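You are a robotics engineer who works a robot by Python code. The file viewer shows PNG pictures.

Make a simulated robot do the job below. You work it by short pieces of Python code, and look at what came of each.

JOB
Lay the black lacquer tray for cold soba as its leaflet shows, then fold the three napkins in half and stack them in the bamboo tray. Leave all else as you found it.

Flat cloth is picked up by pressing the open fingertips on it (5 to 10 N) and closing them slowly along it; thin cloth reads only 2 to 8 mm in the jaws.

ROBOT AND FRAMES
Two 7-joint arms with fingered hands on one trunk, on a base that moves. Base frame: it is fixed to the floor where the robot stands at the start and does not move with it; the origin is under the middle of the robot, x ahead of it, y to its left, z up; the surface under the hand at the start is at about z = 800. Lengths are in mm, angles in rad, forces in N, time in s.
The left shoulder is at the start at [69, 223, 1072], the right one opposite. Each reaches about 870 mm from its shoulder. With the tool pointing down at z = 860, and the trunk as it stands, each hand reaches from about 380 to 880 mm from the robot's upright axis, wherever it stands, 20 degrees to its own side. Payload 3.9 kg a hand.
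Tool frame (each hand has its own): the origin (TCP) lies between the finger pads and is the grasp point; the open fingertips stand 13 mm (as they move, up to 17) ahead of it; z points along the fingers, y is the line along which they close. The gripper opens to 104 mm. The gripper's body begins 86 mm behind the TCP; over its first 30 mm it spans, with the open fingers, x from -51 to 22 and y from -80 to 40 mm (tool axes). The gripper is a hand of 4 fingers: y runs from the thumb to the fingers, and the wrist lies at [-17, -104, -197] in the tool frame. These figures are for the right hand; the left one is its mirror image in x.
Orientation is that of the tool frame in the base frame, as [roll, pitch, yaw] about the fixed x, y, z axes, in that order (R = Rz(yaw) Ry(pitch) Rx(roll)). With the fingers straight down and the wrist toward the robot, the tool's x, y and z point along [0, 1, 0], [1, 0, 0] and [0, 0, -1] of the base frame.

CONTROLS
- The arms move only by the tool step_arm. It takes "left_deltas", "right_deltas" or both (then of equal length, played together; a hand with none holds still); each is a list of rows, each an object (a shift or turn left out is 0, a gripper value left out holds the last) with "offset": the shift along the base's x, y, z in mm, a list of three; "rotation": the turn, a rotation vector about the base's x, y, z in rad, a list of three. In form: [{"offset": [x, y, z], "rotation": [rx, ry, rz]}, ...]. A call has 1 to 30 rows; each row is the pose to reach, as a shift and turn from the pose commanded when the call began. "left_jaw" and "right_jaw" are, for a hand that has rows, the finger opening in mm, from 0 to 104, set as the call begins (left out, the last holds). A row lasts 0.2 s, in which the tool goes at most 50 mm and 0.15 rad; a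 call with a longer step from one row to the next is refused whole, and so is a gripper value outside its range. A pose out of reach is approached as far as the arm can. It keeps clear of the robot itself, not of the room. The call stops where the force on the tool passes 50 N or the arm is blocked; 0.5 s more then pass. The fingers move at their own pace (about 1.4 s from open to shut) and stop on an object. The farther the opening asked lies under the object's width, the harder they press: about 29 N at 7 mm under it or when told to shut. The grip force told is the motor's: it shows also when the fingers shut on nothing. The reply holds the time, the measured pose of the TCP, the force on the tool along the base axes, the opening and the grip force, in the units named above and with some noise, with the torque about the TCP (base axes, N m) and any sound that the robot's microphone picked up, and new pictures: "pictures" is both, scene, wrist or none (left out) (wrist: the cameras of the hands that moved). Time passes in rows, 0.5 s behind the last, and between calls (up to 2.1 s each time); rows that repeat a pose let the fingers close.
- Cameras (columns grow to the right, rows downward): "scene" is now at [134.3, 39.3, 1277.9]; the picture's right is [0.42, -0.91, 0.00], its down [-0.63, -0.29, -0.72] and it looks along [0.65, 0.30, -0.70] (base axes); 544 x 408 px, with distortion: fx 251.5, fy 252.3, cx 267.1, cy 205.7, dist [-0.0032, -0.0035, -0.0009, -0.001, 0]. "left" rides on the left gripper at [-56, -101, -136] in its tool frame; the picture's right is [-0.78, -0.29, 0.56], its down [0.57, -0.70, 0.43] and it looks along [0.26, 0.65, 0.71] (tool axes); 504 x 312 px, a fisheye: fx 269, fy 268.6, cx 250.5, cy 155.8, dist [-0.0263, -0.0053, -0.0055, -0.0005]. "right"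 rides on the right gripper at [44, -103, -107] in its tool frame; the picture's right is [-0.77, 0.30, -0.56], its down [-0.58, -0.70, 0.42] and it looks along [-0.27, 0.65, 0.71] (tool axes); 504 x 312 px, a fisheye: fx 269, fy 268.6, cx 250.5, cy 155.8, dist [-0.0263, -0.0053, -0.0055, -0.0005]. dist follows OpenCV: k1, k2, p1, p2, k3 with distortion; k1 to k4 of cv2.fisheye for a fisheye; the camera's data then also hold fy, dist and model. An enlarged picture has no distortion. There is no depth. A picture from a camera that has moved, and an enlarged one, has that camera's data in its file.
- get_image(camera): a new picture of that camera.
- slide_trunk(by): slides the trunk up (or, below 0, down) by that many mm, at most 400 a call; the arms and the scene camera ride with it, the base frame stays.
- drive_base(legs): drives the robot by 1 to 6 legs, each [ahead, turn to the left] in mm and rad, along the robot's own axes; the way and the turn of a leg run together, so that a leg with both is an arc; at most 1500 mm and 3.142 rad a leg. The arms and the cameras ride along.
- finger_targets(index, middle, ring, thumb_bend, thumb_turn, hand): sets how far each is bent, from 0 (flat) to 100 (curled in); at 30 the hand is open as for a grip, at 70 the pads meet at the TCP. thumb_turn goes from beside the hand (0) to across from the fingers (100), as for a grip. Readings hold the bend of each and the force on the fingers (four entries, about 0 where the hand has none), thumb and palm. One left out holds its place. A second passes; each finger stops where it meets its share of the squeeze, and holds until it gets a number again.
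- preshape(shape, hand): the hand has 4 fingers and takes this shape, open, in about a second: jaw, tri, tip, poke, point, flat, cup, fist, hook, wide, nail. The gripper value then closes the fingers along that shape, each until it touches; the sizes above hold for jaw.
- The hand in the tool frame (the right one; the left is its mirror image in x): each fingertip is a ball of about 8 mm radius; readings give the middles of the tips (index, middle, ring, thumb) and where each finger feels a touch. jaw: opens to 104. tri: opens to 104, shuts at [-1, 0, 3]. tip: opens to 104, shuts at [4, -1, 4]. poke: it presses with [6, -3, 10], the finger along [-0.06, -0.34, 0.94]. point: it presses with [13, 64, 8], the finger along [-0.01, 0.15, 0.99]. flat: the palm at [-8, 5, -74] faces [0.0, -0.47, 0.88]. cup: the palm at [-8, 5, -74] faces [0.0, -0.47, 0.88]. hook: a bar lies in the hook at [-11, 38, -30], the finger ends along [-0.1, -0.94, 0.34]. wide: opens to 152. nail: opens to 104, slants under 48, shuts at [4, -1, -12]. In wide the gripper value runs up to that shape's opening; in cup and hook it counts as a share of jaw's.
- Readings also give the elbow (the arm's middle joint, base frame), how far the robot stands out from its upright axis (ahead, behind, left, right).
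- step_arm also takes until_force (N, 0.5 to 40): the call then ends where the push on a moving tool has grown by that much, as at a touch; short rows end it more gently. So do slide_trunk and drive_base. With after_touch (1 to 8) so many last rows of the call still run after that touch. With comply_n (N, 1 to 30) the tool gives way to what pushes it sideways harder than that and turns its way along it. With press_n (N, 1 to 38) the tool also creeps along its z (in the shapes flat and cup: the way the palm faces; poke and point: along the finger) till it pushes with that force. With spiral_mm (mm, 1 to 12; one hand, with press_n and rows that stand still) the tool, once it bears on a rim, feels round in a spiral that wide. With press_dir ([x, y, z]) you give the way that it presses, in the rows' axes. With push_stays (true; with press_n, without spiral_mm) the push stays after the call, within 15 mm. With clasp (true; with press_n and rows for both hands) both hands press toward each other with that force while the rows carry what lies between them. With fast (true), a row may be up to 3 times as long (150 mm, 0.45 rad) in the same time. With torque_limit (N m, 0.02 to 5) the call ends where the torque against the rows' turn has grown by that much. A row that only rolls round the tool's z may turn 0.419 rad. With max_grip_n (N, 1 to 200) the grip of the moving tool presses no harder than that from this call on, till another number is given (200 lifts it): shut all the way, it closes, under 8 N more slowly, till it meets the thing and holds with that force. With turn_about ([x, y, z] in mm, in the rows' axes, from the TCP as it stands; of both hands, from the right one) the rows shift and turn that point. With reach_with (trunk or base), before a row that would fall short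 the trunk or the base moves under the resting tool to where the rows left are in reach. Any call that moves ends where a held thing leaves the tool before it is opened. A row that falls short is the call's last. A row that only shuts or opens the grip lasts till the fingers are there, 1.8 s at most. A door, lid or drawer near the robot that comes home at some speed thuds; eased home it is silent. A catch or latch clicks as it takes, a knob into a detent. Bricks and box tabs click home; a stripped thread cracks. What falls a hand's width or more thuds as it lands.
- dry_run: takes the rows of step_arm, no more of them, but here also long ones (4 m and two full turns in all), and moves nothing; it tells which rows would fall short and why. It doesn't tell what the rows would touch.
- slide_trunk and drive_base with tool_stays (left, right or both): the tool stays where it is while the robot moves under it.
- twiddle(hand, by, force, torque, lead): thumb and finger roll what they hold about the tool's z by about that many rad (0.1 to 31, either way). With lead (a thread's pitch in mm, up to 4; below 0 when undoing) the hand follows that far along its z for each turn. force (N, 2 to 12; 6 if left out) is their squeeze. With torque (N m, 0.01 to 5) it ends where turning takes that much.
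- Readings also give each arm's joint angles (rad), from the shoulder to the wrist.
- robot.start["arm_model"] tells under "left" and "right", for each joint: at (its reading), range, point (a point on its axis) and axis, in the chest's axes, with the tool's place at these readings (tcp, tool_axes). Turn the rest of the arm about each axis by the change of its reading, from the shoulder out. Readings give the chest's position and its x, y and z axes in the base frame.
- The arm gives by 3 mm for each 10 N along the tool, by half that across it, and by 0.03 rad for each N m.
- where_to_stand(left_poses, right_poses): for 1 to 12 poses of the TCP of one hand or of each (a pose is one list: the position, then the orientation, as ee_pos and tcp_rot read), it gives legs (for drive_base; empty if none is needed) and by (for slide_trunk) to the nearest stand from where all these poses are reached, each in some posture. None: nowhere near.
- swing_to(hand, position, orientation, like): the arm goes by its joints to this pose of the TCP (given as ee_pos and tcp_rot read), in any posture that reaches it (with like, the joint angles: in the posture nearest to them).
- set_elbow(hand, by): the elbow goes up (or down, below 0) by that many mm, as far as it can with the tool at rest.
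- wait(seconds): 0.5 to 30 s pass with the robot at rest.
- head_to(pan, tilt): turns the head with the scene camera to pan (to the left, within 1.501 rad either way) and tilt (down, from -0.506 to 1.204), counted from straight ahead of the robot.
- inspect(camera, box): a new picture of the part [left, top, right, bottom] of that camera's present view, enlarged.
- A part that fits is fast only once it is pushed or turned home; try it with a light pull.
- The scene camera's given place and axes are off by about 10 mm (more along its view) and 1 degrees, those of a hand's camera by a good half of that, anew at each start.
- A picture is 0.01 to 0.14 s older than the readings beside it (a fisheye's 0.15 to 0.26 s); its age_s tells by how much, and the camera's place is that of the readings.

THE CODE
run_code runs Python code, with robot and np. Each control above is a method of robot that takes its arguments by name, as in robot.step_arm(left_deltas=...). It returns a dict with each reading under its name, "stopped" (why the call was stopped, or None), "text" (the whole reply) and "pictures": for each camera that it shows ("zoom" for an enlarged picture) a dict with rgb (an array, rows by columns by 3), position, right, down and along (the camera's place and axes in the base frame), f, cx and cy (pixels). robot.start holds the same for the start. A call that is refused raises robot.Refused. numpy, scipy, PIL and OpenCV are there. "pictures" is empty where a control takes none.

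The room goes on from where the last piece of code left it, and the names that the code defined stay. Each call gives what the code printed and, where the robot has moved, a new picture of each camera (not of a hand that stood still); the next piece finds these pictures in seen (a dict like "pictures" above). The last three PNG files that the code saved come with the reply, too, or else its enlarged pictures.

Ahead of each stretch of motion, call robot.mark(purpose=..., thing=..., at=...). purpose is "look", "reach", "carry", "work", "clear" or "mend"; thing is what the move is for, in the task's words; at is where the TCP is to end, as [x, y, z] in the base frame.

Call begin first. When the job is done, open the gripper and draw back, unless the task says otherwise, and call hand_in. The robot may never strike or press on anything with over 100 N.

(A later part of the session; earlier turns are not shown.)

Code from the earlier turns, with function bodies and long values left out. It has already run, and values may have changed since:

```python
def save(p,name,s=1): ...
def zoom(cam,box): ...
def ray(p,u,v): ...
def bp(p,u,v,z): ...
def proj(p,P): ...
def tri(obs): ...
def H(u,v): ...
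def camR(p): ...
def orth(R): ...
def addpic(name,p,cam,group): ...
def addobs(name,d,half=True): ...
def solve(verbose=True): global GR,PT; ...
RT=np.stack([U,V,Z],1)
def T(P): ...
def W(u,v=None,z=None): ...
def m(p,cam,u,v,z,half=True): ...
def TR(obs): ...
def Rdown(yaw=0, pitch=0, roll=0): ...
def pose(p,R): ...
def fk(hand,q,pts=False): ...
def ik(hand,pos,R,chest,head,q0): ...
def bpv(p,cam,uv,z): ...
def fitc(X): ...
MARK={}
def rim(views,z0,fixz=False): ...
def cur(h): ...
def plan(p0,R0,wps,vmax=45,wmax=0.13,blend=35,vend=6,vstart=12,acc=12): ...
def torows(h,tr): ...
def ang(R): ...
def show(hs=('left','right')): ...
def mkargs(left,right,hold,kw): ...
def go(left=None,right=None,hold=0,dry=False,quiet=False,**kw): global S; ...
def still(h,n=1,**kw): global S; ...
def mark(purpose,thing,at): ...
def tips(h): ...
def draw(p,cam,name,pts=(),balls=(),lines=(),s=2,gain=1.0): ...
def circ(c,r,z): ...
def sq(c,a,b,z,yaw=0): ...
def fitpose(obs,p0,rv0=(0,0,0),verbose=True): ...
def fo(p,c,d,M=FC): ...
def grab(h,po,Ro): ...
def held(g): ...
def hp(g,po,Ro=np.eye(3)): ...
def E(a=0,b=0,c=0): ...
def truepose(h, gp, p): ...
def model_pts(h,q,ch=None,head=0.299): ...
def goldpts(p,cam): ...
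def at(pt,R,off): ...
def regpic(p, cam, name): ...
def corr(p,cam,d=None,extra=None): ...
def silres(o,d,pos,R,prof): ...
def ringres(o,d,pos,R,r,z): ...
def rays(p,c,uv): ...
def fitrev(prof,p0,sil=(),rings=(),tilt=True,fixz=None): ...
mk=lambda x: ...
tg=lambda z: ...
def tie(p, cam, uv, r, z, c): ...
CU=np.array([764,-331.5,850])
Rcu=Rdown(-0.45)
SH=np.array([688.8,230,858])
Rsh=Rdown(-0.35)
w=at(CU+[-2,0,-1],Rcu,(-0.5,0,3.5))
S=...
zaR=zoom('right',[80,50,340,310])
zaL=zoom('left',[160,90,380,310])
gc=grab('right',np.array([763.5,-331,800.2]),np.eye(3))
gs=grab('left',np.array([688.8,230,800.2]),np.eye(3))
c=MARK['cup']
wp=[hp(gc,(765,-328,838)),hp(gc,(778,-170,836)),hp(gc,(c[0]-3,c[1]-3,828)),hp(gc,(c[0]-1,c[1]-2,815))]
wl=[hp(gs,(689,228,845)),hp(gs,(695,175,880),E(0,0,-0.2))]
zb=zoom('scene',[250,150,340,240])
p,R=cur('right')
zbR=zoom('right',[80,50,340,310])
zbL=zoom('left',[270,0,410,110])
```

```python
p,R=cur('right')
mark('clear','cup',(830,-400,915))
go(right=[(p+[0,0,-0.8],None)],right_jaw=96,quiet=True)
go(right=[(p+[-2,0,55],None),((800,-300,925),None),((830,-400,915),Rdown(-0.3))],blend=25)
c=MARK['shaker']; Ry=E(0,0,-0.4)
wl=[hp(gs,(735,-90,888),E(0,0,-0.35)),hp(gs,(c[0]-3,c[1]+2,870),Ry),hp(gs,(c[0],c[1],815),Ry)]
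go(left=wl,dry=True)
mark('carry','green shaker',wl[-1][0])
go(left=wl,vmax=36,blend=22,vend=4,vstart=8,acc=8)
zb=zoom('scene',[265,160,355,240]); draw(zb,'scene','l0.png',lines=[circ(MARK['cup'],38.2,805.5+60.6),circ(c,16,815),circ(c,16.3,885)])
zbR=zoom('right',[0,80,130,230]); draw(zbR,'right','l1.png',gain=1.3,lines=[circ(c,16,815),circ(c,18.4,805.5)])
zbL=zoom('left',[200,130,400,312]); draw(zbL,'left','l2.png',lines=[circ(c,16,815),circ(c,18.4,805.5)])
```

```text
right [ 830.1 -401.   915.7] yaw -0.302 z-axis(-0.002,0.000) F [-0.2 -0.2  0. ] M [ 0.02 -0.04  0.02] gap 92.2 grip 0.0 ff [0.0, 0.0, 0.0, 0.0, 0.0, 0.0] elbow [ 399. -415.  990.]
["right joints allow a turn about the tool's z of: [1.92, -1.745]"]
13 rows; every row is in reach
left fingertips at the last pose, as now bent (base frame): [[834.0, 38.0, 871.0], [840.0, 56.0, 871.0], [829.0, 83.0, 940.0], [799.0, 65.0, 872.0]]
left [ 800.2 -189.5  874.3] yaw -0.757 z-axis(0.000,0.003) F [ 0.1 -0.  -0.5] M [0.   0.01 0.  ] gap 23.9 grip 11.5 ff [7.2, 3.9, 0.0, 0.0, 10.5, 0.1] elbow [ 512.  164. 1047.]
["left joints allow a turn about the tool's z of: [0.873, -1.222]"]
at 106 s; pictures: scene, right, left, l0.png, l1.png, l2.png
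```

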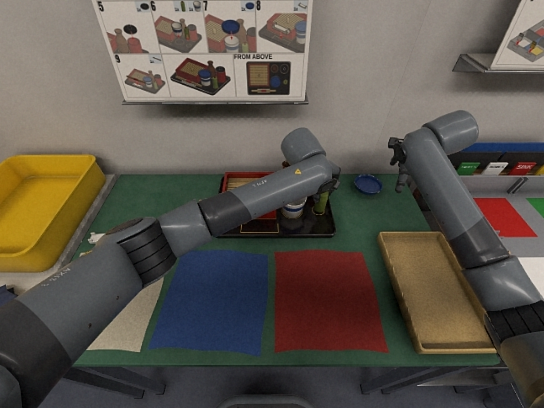

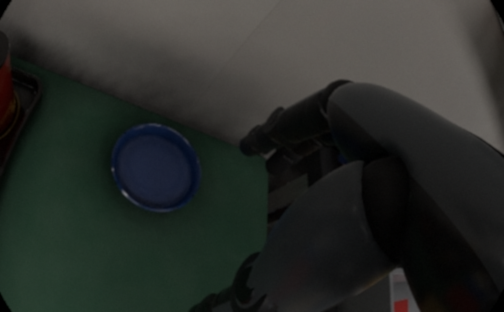

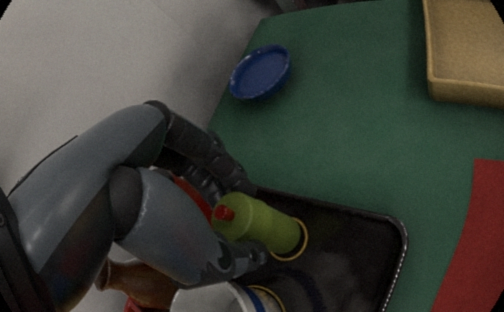

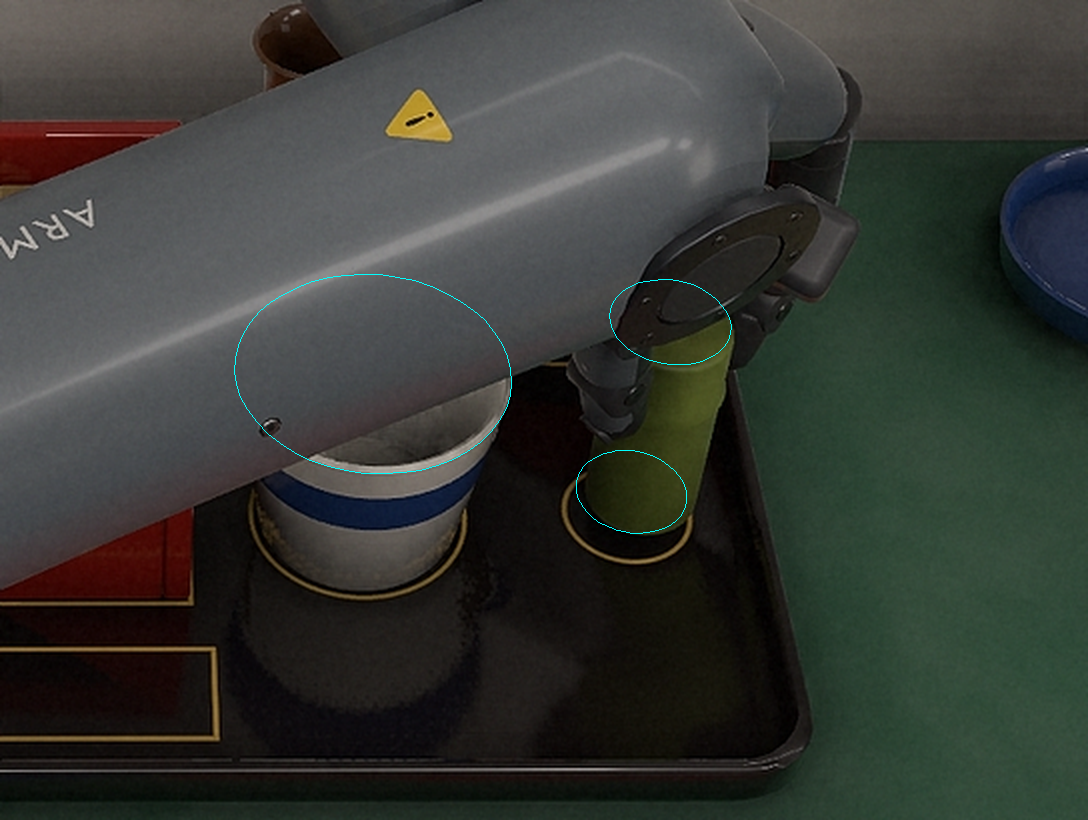

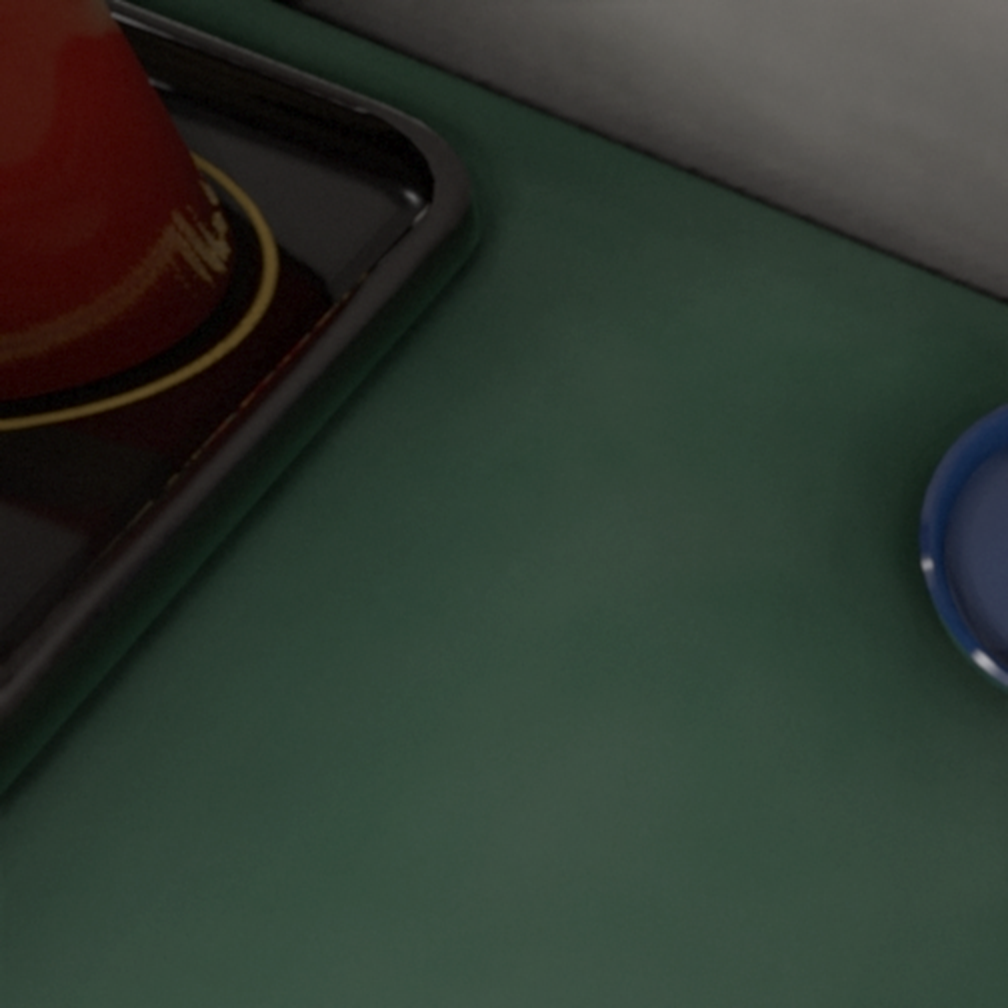

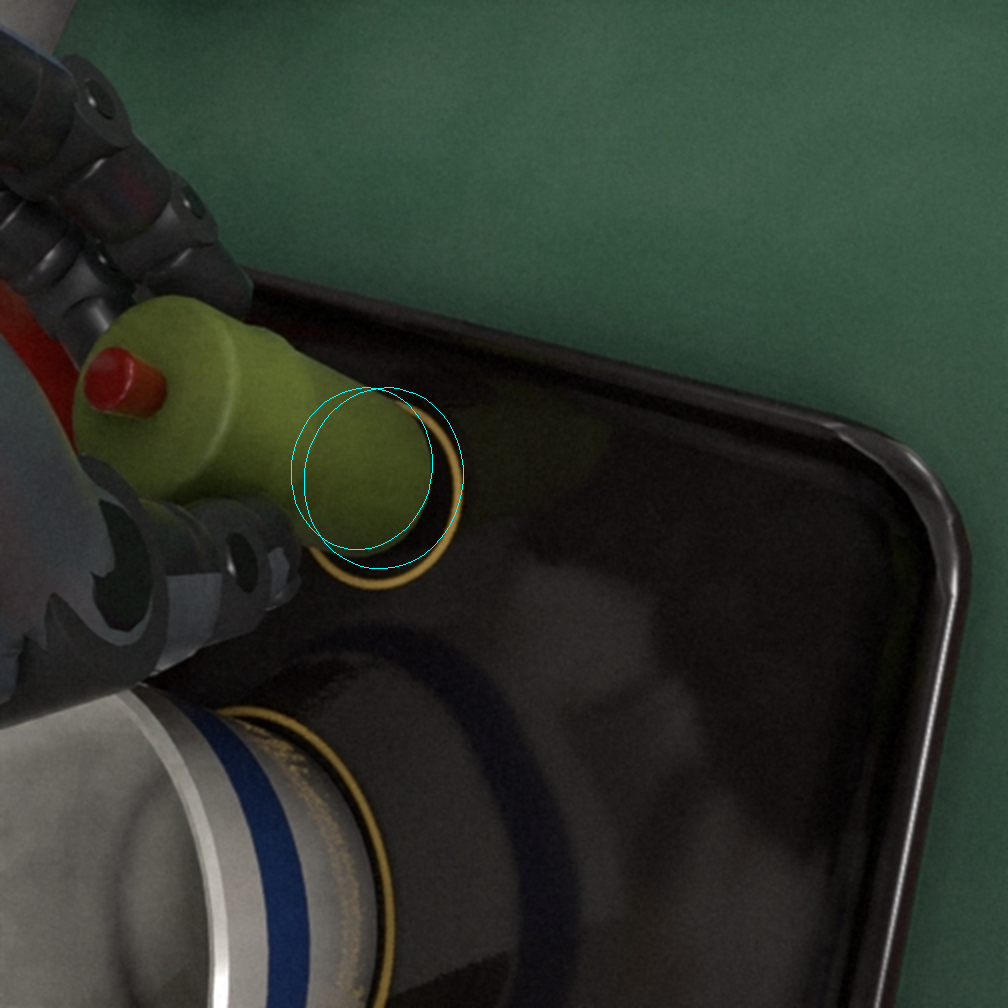

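```python
p,R=cur('left')
mark('carry','green shaker',p+[0.3,2.3,-10])
go(left=[(p+[0.3,2.3,-3],None),(p+[0.3,2.3,-17],None)],vmax=2.5,vstart=2.5,vend=2.5,blend=1,until_force=3)
zb=zoom('scene',[265,160,355,240]); draw(zb,'scene','l0.png',lines=[circ(c,16,805.5)])
zbL=zoom('left',[200,130,400,312]); draw(zbL,'left','l2.png')
```

```text
STOPPED: stopped in row 8 (left hand): the force on the tool changed by as much as was asked; the commanded pose now lies on the row's line, as far along as the tool got
left [ 800.4 -187.5  864.6] yaw -0.757 z-axis(0.001,0.003) F [-0.1  0.1  0.3] M [-0.02 -0.02  0.  ] gap 23.9 grip 11.1 ff [7.2, 4.1, 0.0, 0.0, 10.7, 0.1] elbow [ 510.  165. 1043.]
["left joints allow a turn about the tool's z of: [0.873, -1.222]", "stopped in row 8 (left hand): the force on the tool changed by as much as was asked; the commanded pose now lies on the row's line, as far along as the tool got"]
at 108 s; pictures: scene, left, l0.png, l2.png
```

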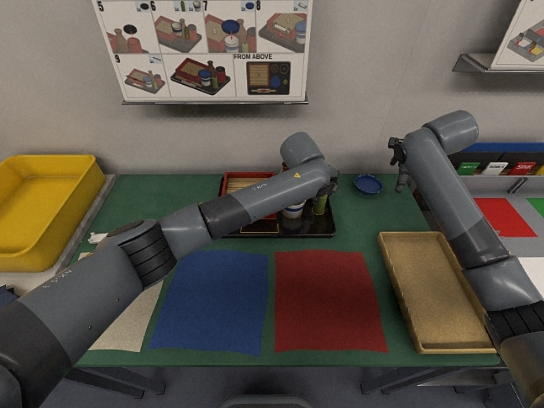

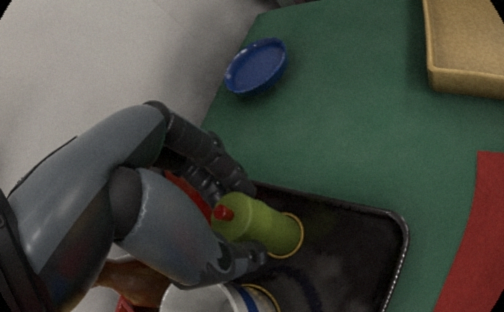

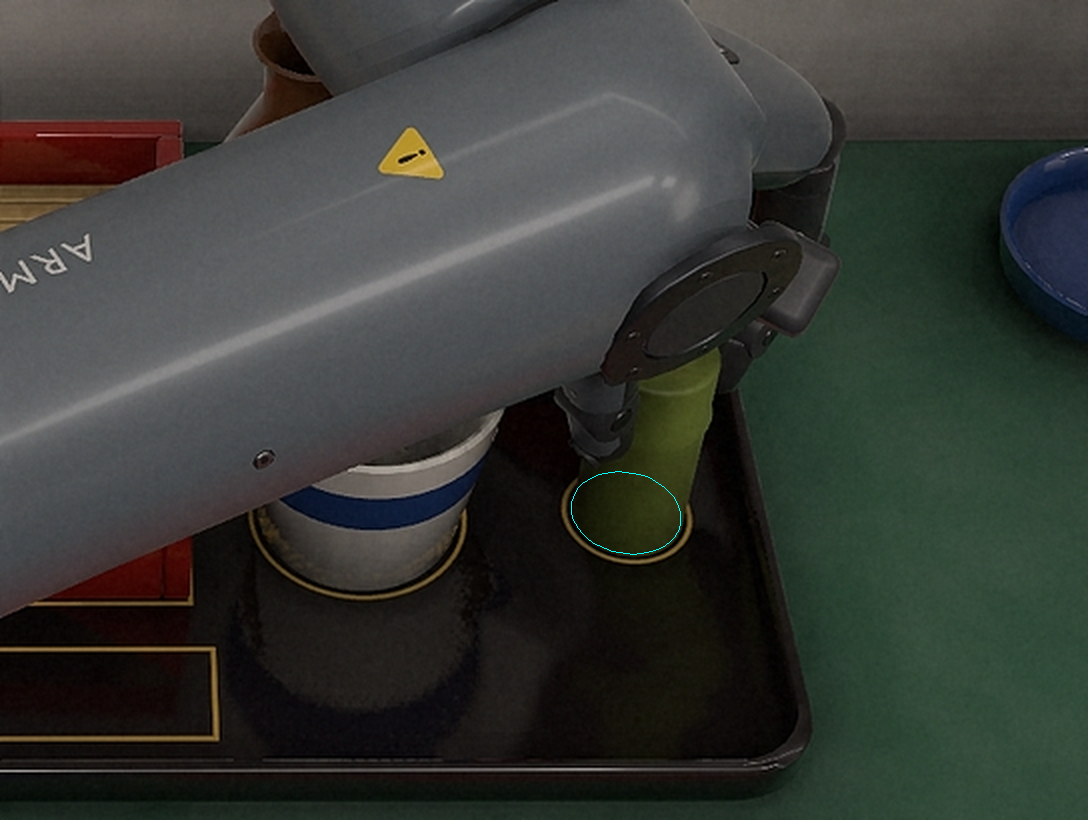

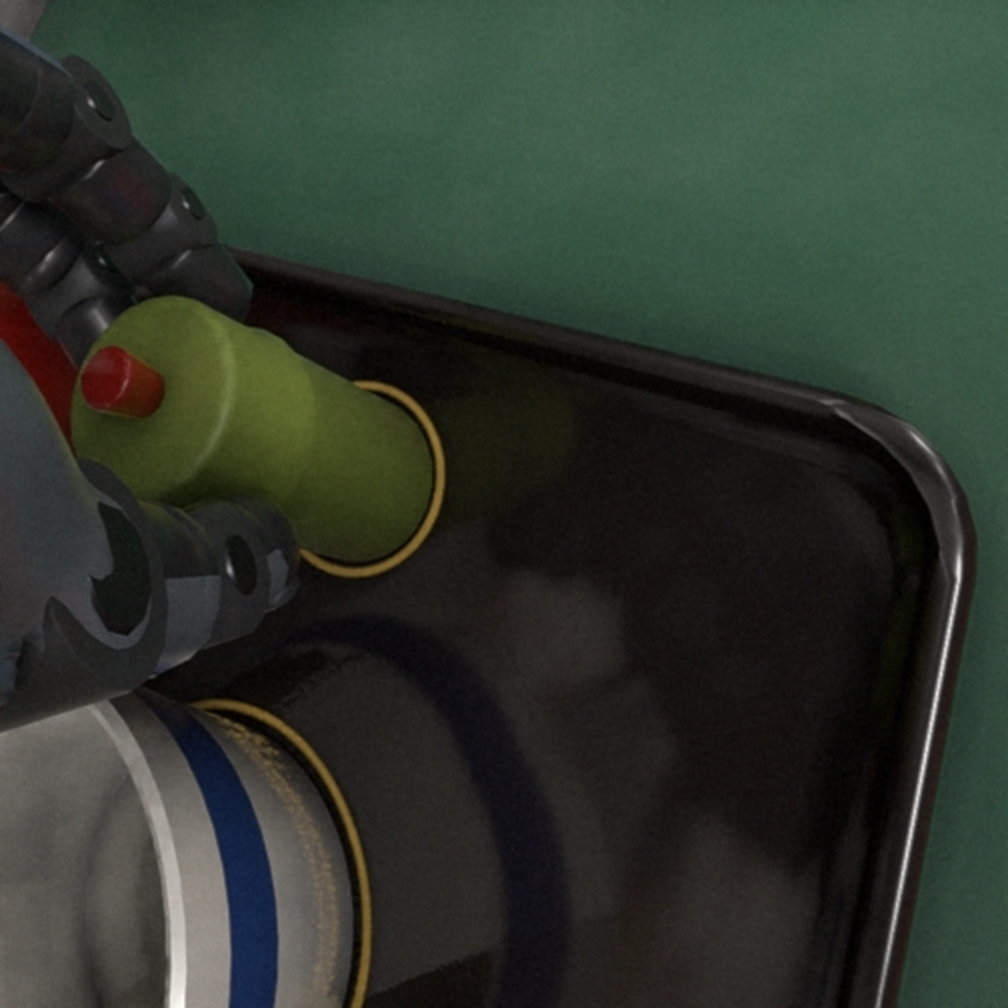

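```python
p,R=cur('left')
mark('clear','green shaker',(735,150,960))
still('left',1,left_jaw=50)
go(left=[(p+[-1,0,58],None),((770,-60,945),None),((735,150,960),Rdown(-0.7))],blend=22)
DI=np.array([900.7,-365.9,811]); Rdi=Rdown(-0.9)
w=at(DI+[0,0,36],Rdi,(-0.3,0,3.5))
mark('reach','blue dish',w)
go(right=[(w+[-8,-4,18],Rdi),(w,Rdi)],right_jaw=104,blend=15)
print(tips('right'),S['right_fingertips'])
za=zoom('scene',[250,140,400,252]); draw(za,'scene','l0.png',lines=[circ(DI,44.3,818.5),circ(MARK['cup'],38.2,866.1)])
zaR=zoom('right',[90,50,350,310]); draw(zaR,'right','l1.png',[],tips('right'),[circ(DI,44.3,818.5)],gain=1.4)
zaL=zoom('left',[230,0,370,110]); draw(zaL,'left','l2.png',lines=[circ(MARK['cup'],38.2,866.1)])
```

```text
left [ 800.6 -187.3  864.3] yaw -0.757 z-axis(0.001,0.003) F [-0.   0.2 -0.1] M [-0.05 -0.03 -0.02] gap 49.2 grip 0.1 ff [0.1, 0.0, 0.1, 0.1, 0.1, 0.0] elbow [ 510.  165. 1043.]
["left joints allow a turn about the tool's z of: [0.873, -1.222]"]
left [734.5 149.6 959.8] yaw -0.702 z-axis(-0.001,-0.004) F [-0.3  0.3 -0.4] M [-0.07 -0.06  0.01] gap 49.5 grip 0.1 ff [0.0, 0.0, 0.0, 0.0, 0.0, 0.1] elbow [ 387.  420. 1050.]
["left joints allow a turn about the tool's z of: [3.316, -2.618]"]
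right [ 901.2 -365.5  851.2] yaw -0.902 z-axis(-0.001,-0.000) F [-0.  -0.1  0. ] M [-0.   -0.01  0.  ] gap 103.5 grip 0.0 ff [0.0, 0.0, 0.0, 0.0, 0.0, 0.0] elbow [ 479. -324. 1011.]
["right joints allow a turn about the tool's z of: [0.524, -1.745]"]
[[ 946.5 -403.6  848.5]
 [ 928.9 -419.7  846.8]
 [ 874.2 -378.1  906.1]
 [ 863.8 -318.2  849.9]] [[11.9, 58.0, 2.7], [-11.9, 59.7, 4.4], [-29.1, -6.9, -54.9], [0.0, -60.3, 1.3]]
at 115 s; pictures: scene, right, left, l0.png, l1.png, l2.png
```

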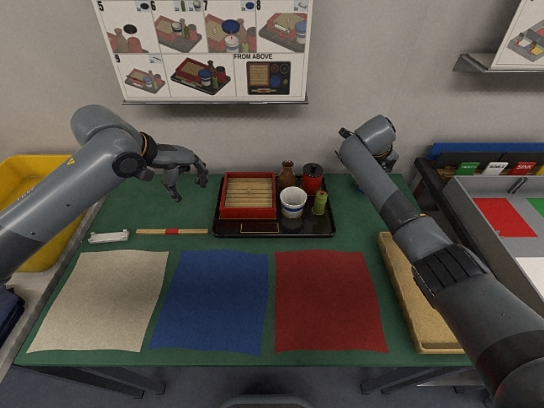

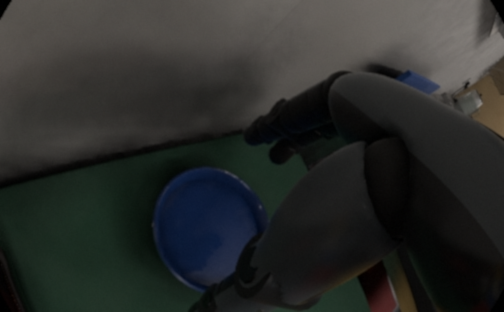

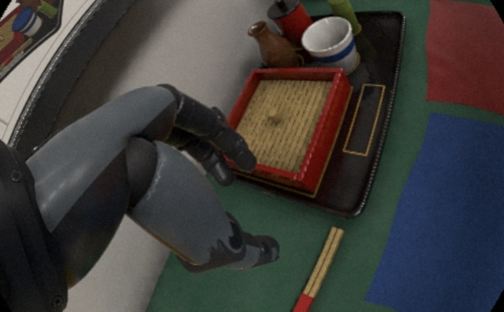

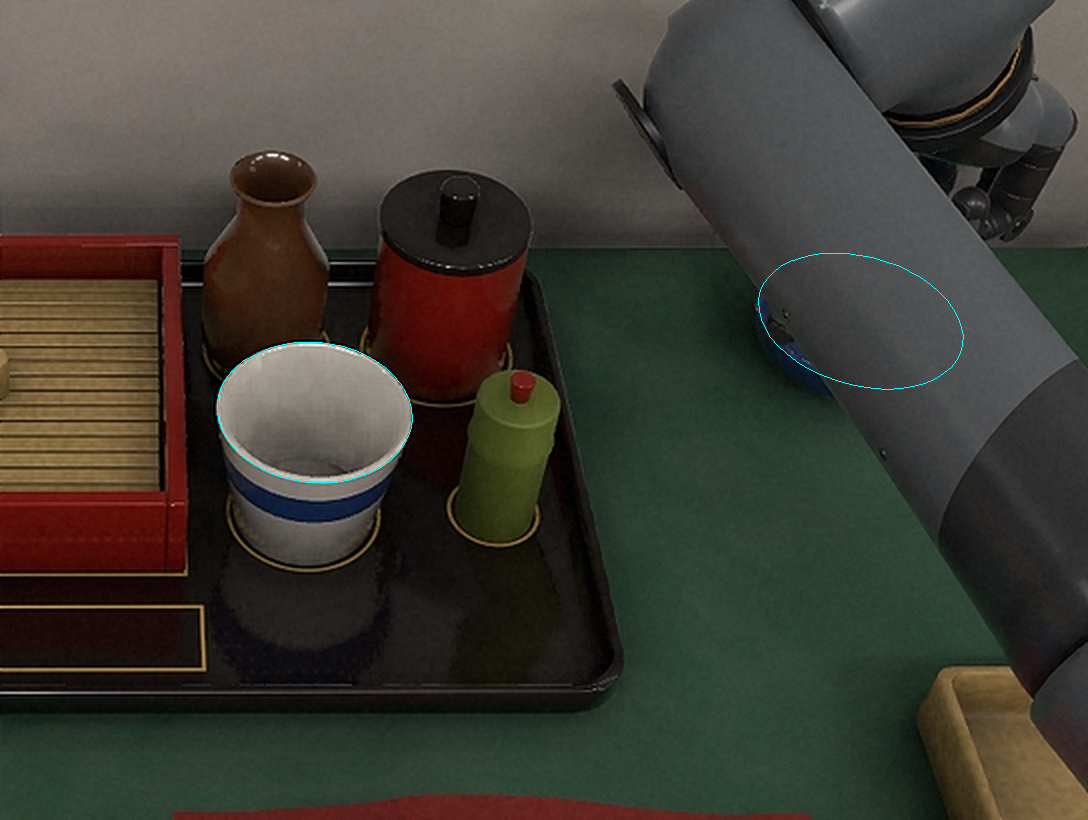

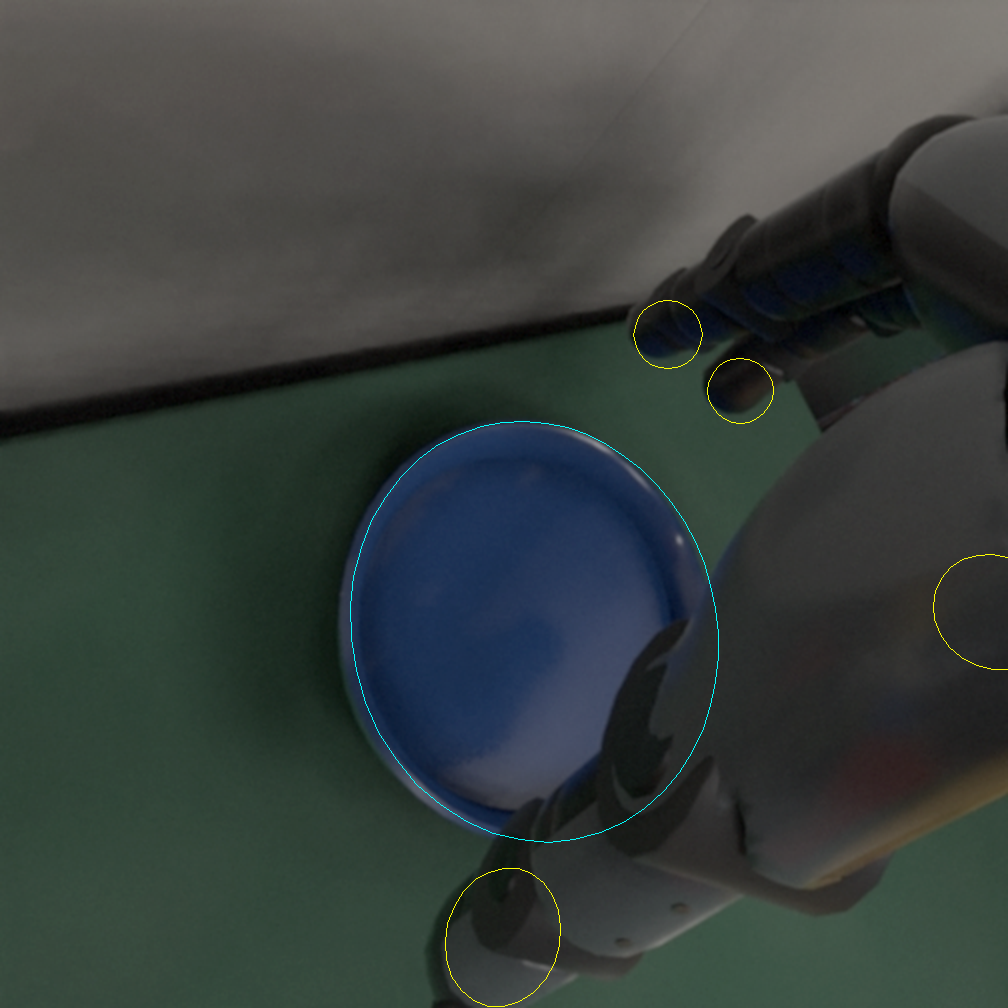

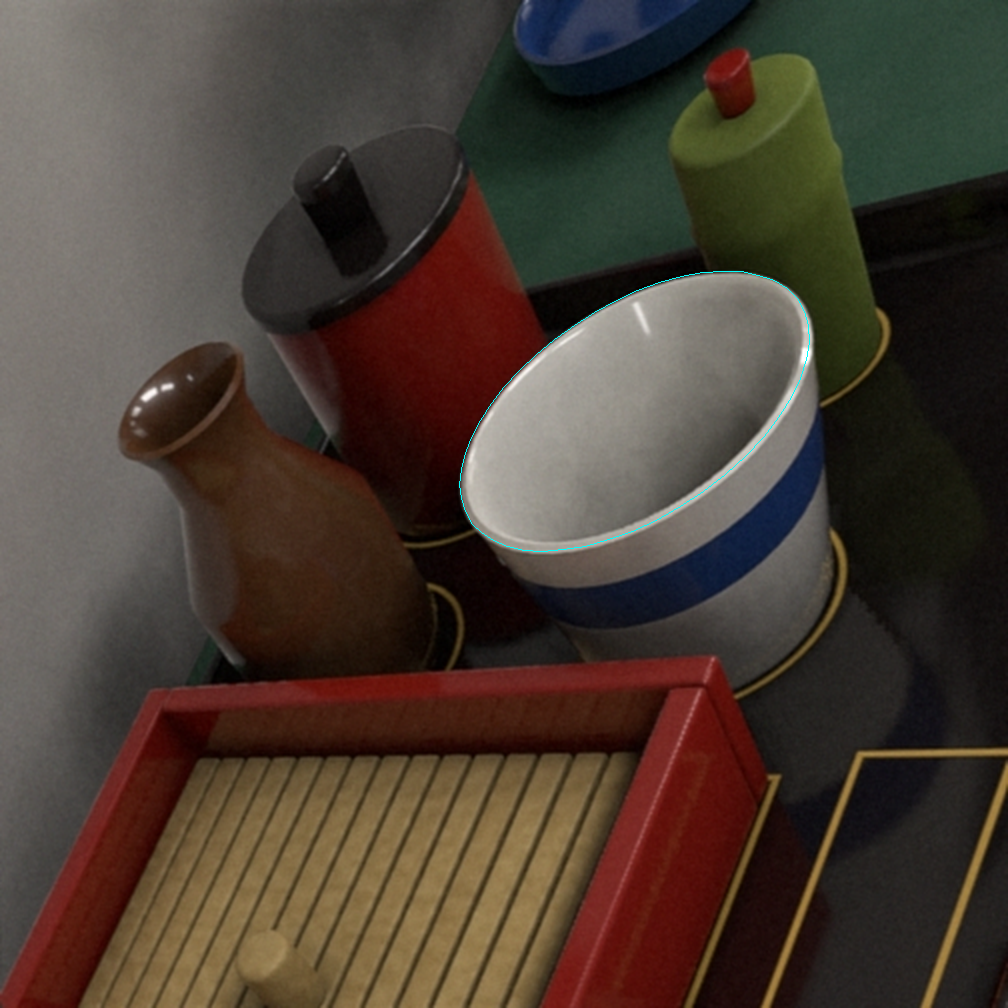

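```python
w=at(DI+[0,0.8,1.5],Rdi,(-0.3,0,3.5))
mark('reach','blue dish',w)
go(right=[(w+[0,0,12],Rdi)],vmax=10,vend=5,quiet=True)
go(right=[(w,Rdi)],vmax=4,vstart=4,vend=4,until_force=3)
zaR=zoom('right',[90,50,350,310]); draw(zaR,'right','l0.png',gain=1.4)
```

```text
right [ 901.  -364.7  816.4] yaw -0.900 z-axis(-0.001,-0.002) F [-0.1  0.1  0.3] M [-0.   -0.01 -0.01] gap 103.5 grip 0.2 ff [0.0, 0.1, 0.0, 0.1, 0.0, 0.0] elbow [ 477. -318. 1005.]
["right joints allow a turn about the tool's z of: [0.524, -1.571]"]
at 117 s; pictures: scene, right, l0.png
```

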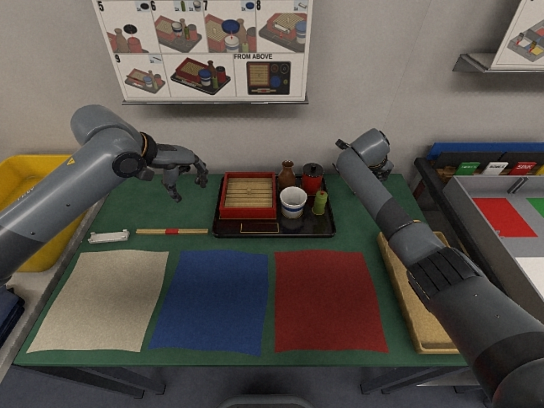

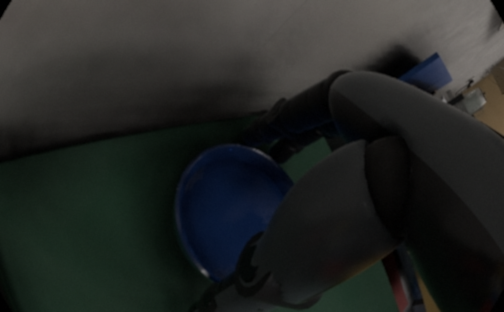

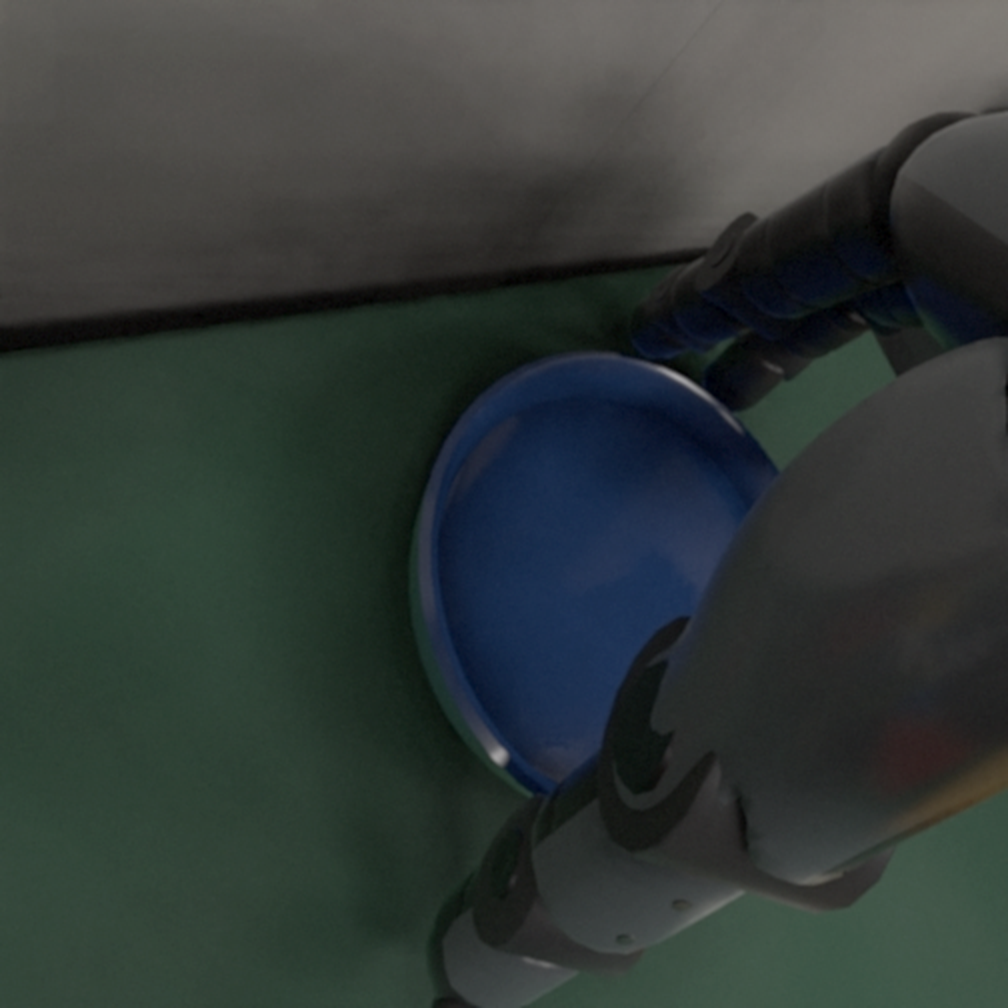

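```python
p,R=cur('right')
go(right=[(p+[0,0,-2],None)],hold=2,right_jaw=0,max_grip_n=9)
print(S['right_fingertips'])
zaR=zoom('right',[90,50,350,310]); draw(zaR,'right','l0.png',gain=1.4)
```

```text
right [ 901.6 -365.1  813.8] yaw -0.900 z-axis(-0.001,-0.002) F [ 0.  -0.3 -0.2] M [-0.   -0.04  0.01] gap 84.0 grip 0.0 ff [0.1, 0.3, 0.0, 0.0, 0.1, 0.0] elbow [ 477. -317. 1005.]
["right joints allow a turn about the tool's z of: [0.524, -1.571]"]
[[11.2, 44.8, 3.6], [-11.3, 47.1, 4.1], [-29.1, -6.9, -54.9], [-0.8, -56.2, 3.1]]
at 118 s; pictures: scene, right, l0.png
```

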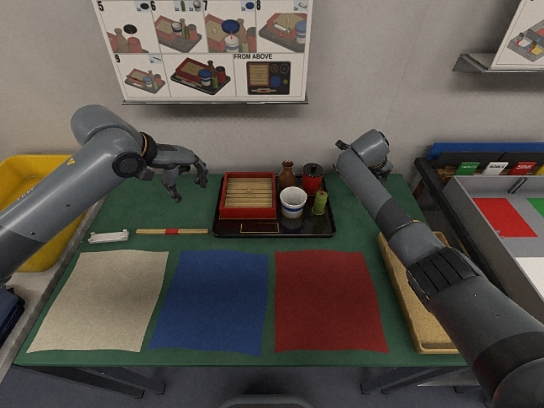

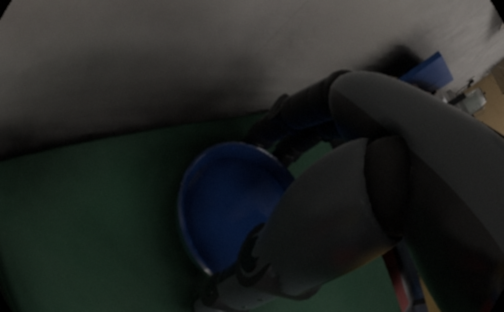

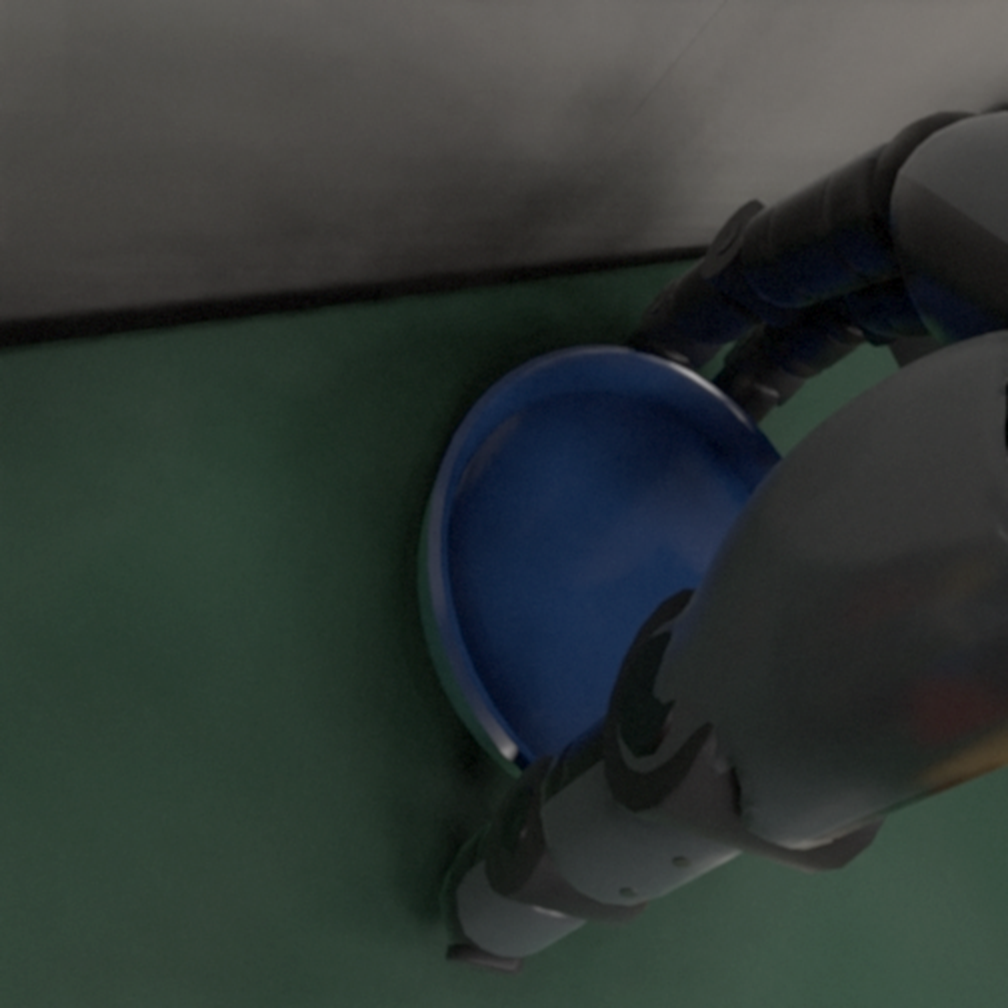

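```python
S=robot.wait(seconds=0.7); show(['right']); print(S['right_fingertips'])
zaR=zoom('right',[90,50,350,310]); draw(zaR,'right','l0.png',gain=1.4)
```

```text
right [ 901.3 -364.6  814.3] yaw -0.900 z-axis(-0.001,-0.002) F [-0.4  0.1 -0.1] M [-0.03 -0.06  0.  ] gap 81.0 grip 9.2 ff [4.1, 4.1, 0.0, 0.0, 8.2, 0.0] elbow [ 477. -317. 1005.]
[[10.3, 41.9, 4.3], [-10.4, 43.6, 4.6], [-30.9, -6.9, -57.1], [-0.7, -53.5, 3.3]]
at 119 s; pictures: scene, l0.png
```

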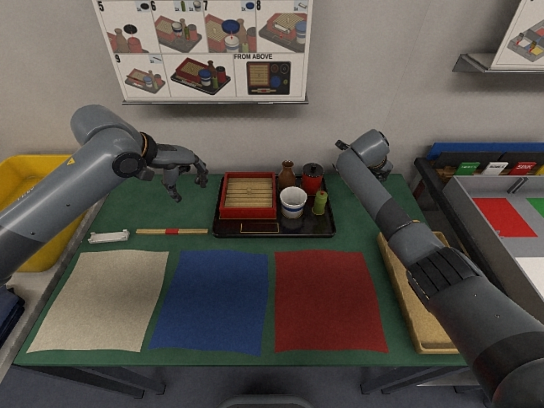

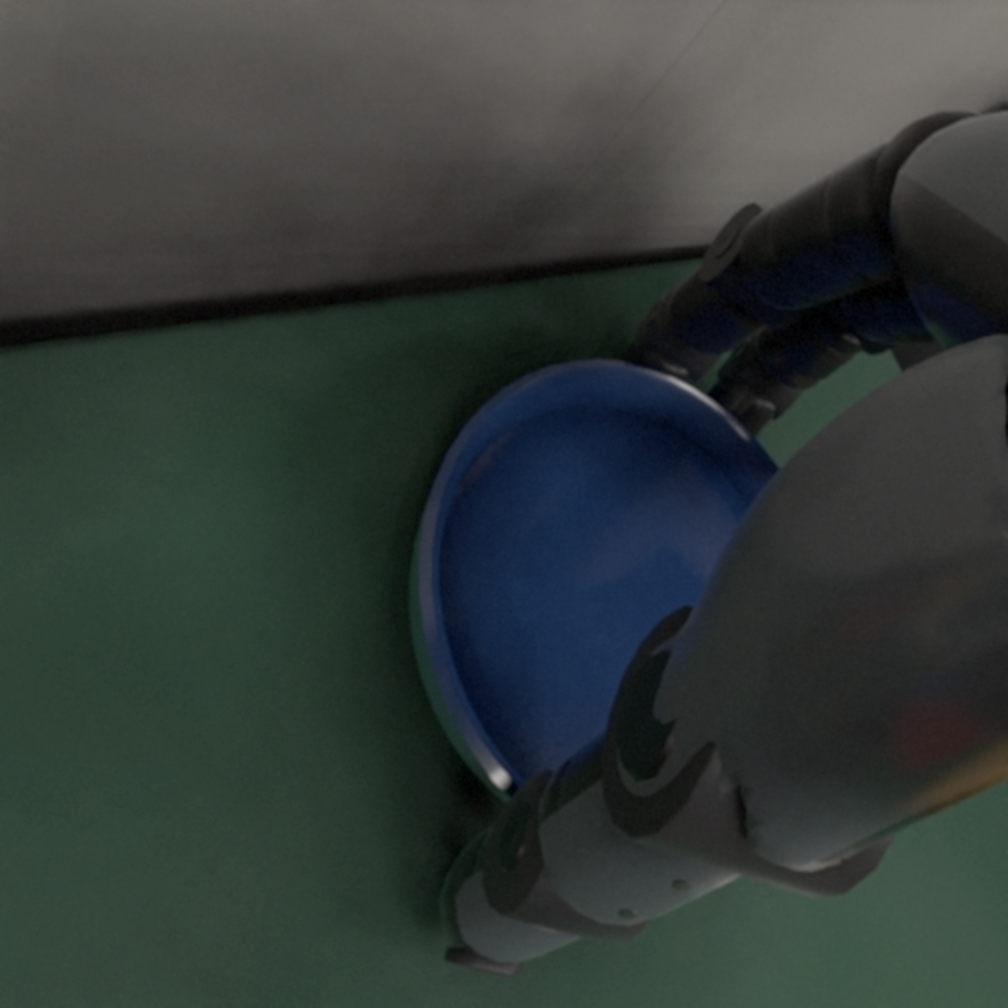

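```python
p,R=cur('right')
gd=grab('right',p+RT.T@R@np.array([0,-4.5,0])+[0,0,800.2-p[2]],np.eye(3))
c=MARK['cup']; Ry=E(0,0,1.5)
wp=[hp(gd,(895,-363,840)),hp(gd,(805,-290,903),E(0,0,0.75)),hp(gd,(792,-180,903),E(0,0,1.3)),hp(gd,(c[0]-1,c[1]-2,895),Ry),hp(gd,(c[0]-1,c[1]-2,874),Ry)]
go(right=wp,dry=True,vmax=32)
mark('carry','blue dish',wp[-1][0])
go(right=wp,vmax=34,blend=22,vend=4,vstart=5,acc=7)
print(S['right_fingertips'])
zb=zoom('scene',[255,155,335,230]); draw(zb,'scene','l0.png',gain=1.2)
zbR=zoom('right',[90,50,350,310]); draw(zbR,'right','l1.png',gain=1.4)
zbL=zoom('left',[280,0,370,85]); draw(zbL,'left','l2.png',gain=1.2)
```

```text
16 rows; every row is in reach
right fingertips at the last pose, as now bent (base frame): [[817.0, 171.0, 884.0], [836.0, 159.0, 884.0], [819.0, 107.0, 945.0], [767.0, 89.0, 885.0]]
right [ 803.4 -109.2  887.8] yaw 0.597 z-axis(-0.003,0.000) F [-0.2 -0.2 -0.8] M [ 0.06 -0.02  0.02] gap 79.8 grip 8.3 ff [4.1, 3.9, 0.0, 0.1, 7.8, 0.0] elbow [ 436. -344.  974.]
["right joints allow a turn about the tool's z of: [1.92, -1.745]"]
[[10.3, 41.9, 4.3], [-10.4, 43.6, 4.6], [-29.8, -4.7, -63.0], [-0.7, -53.5, 3.3]]
at 123 s; pictures: scene, right, l0.png, l1.png, l2.png
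```

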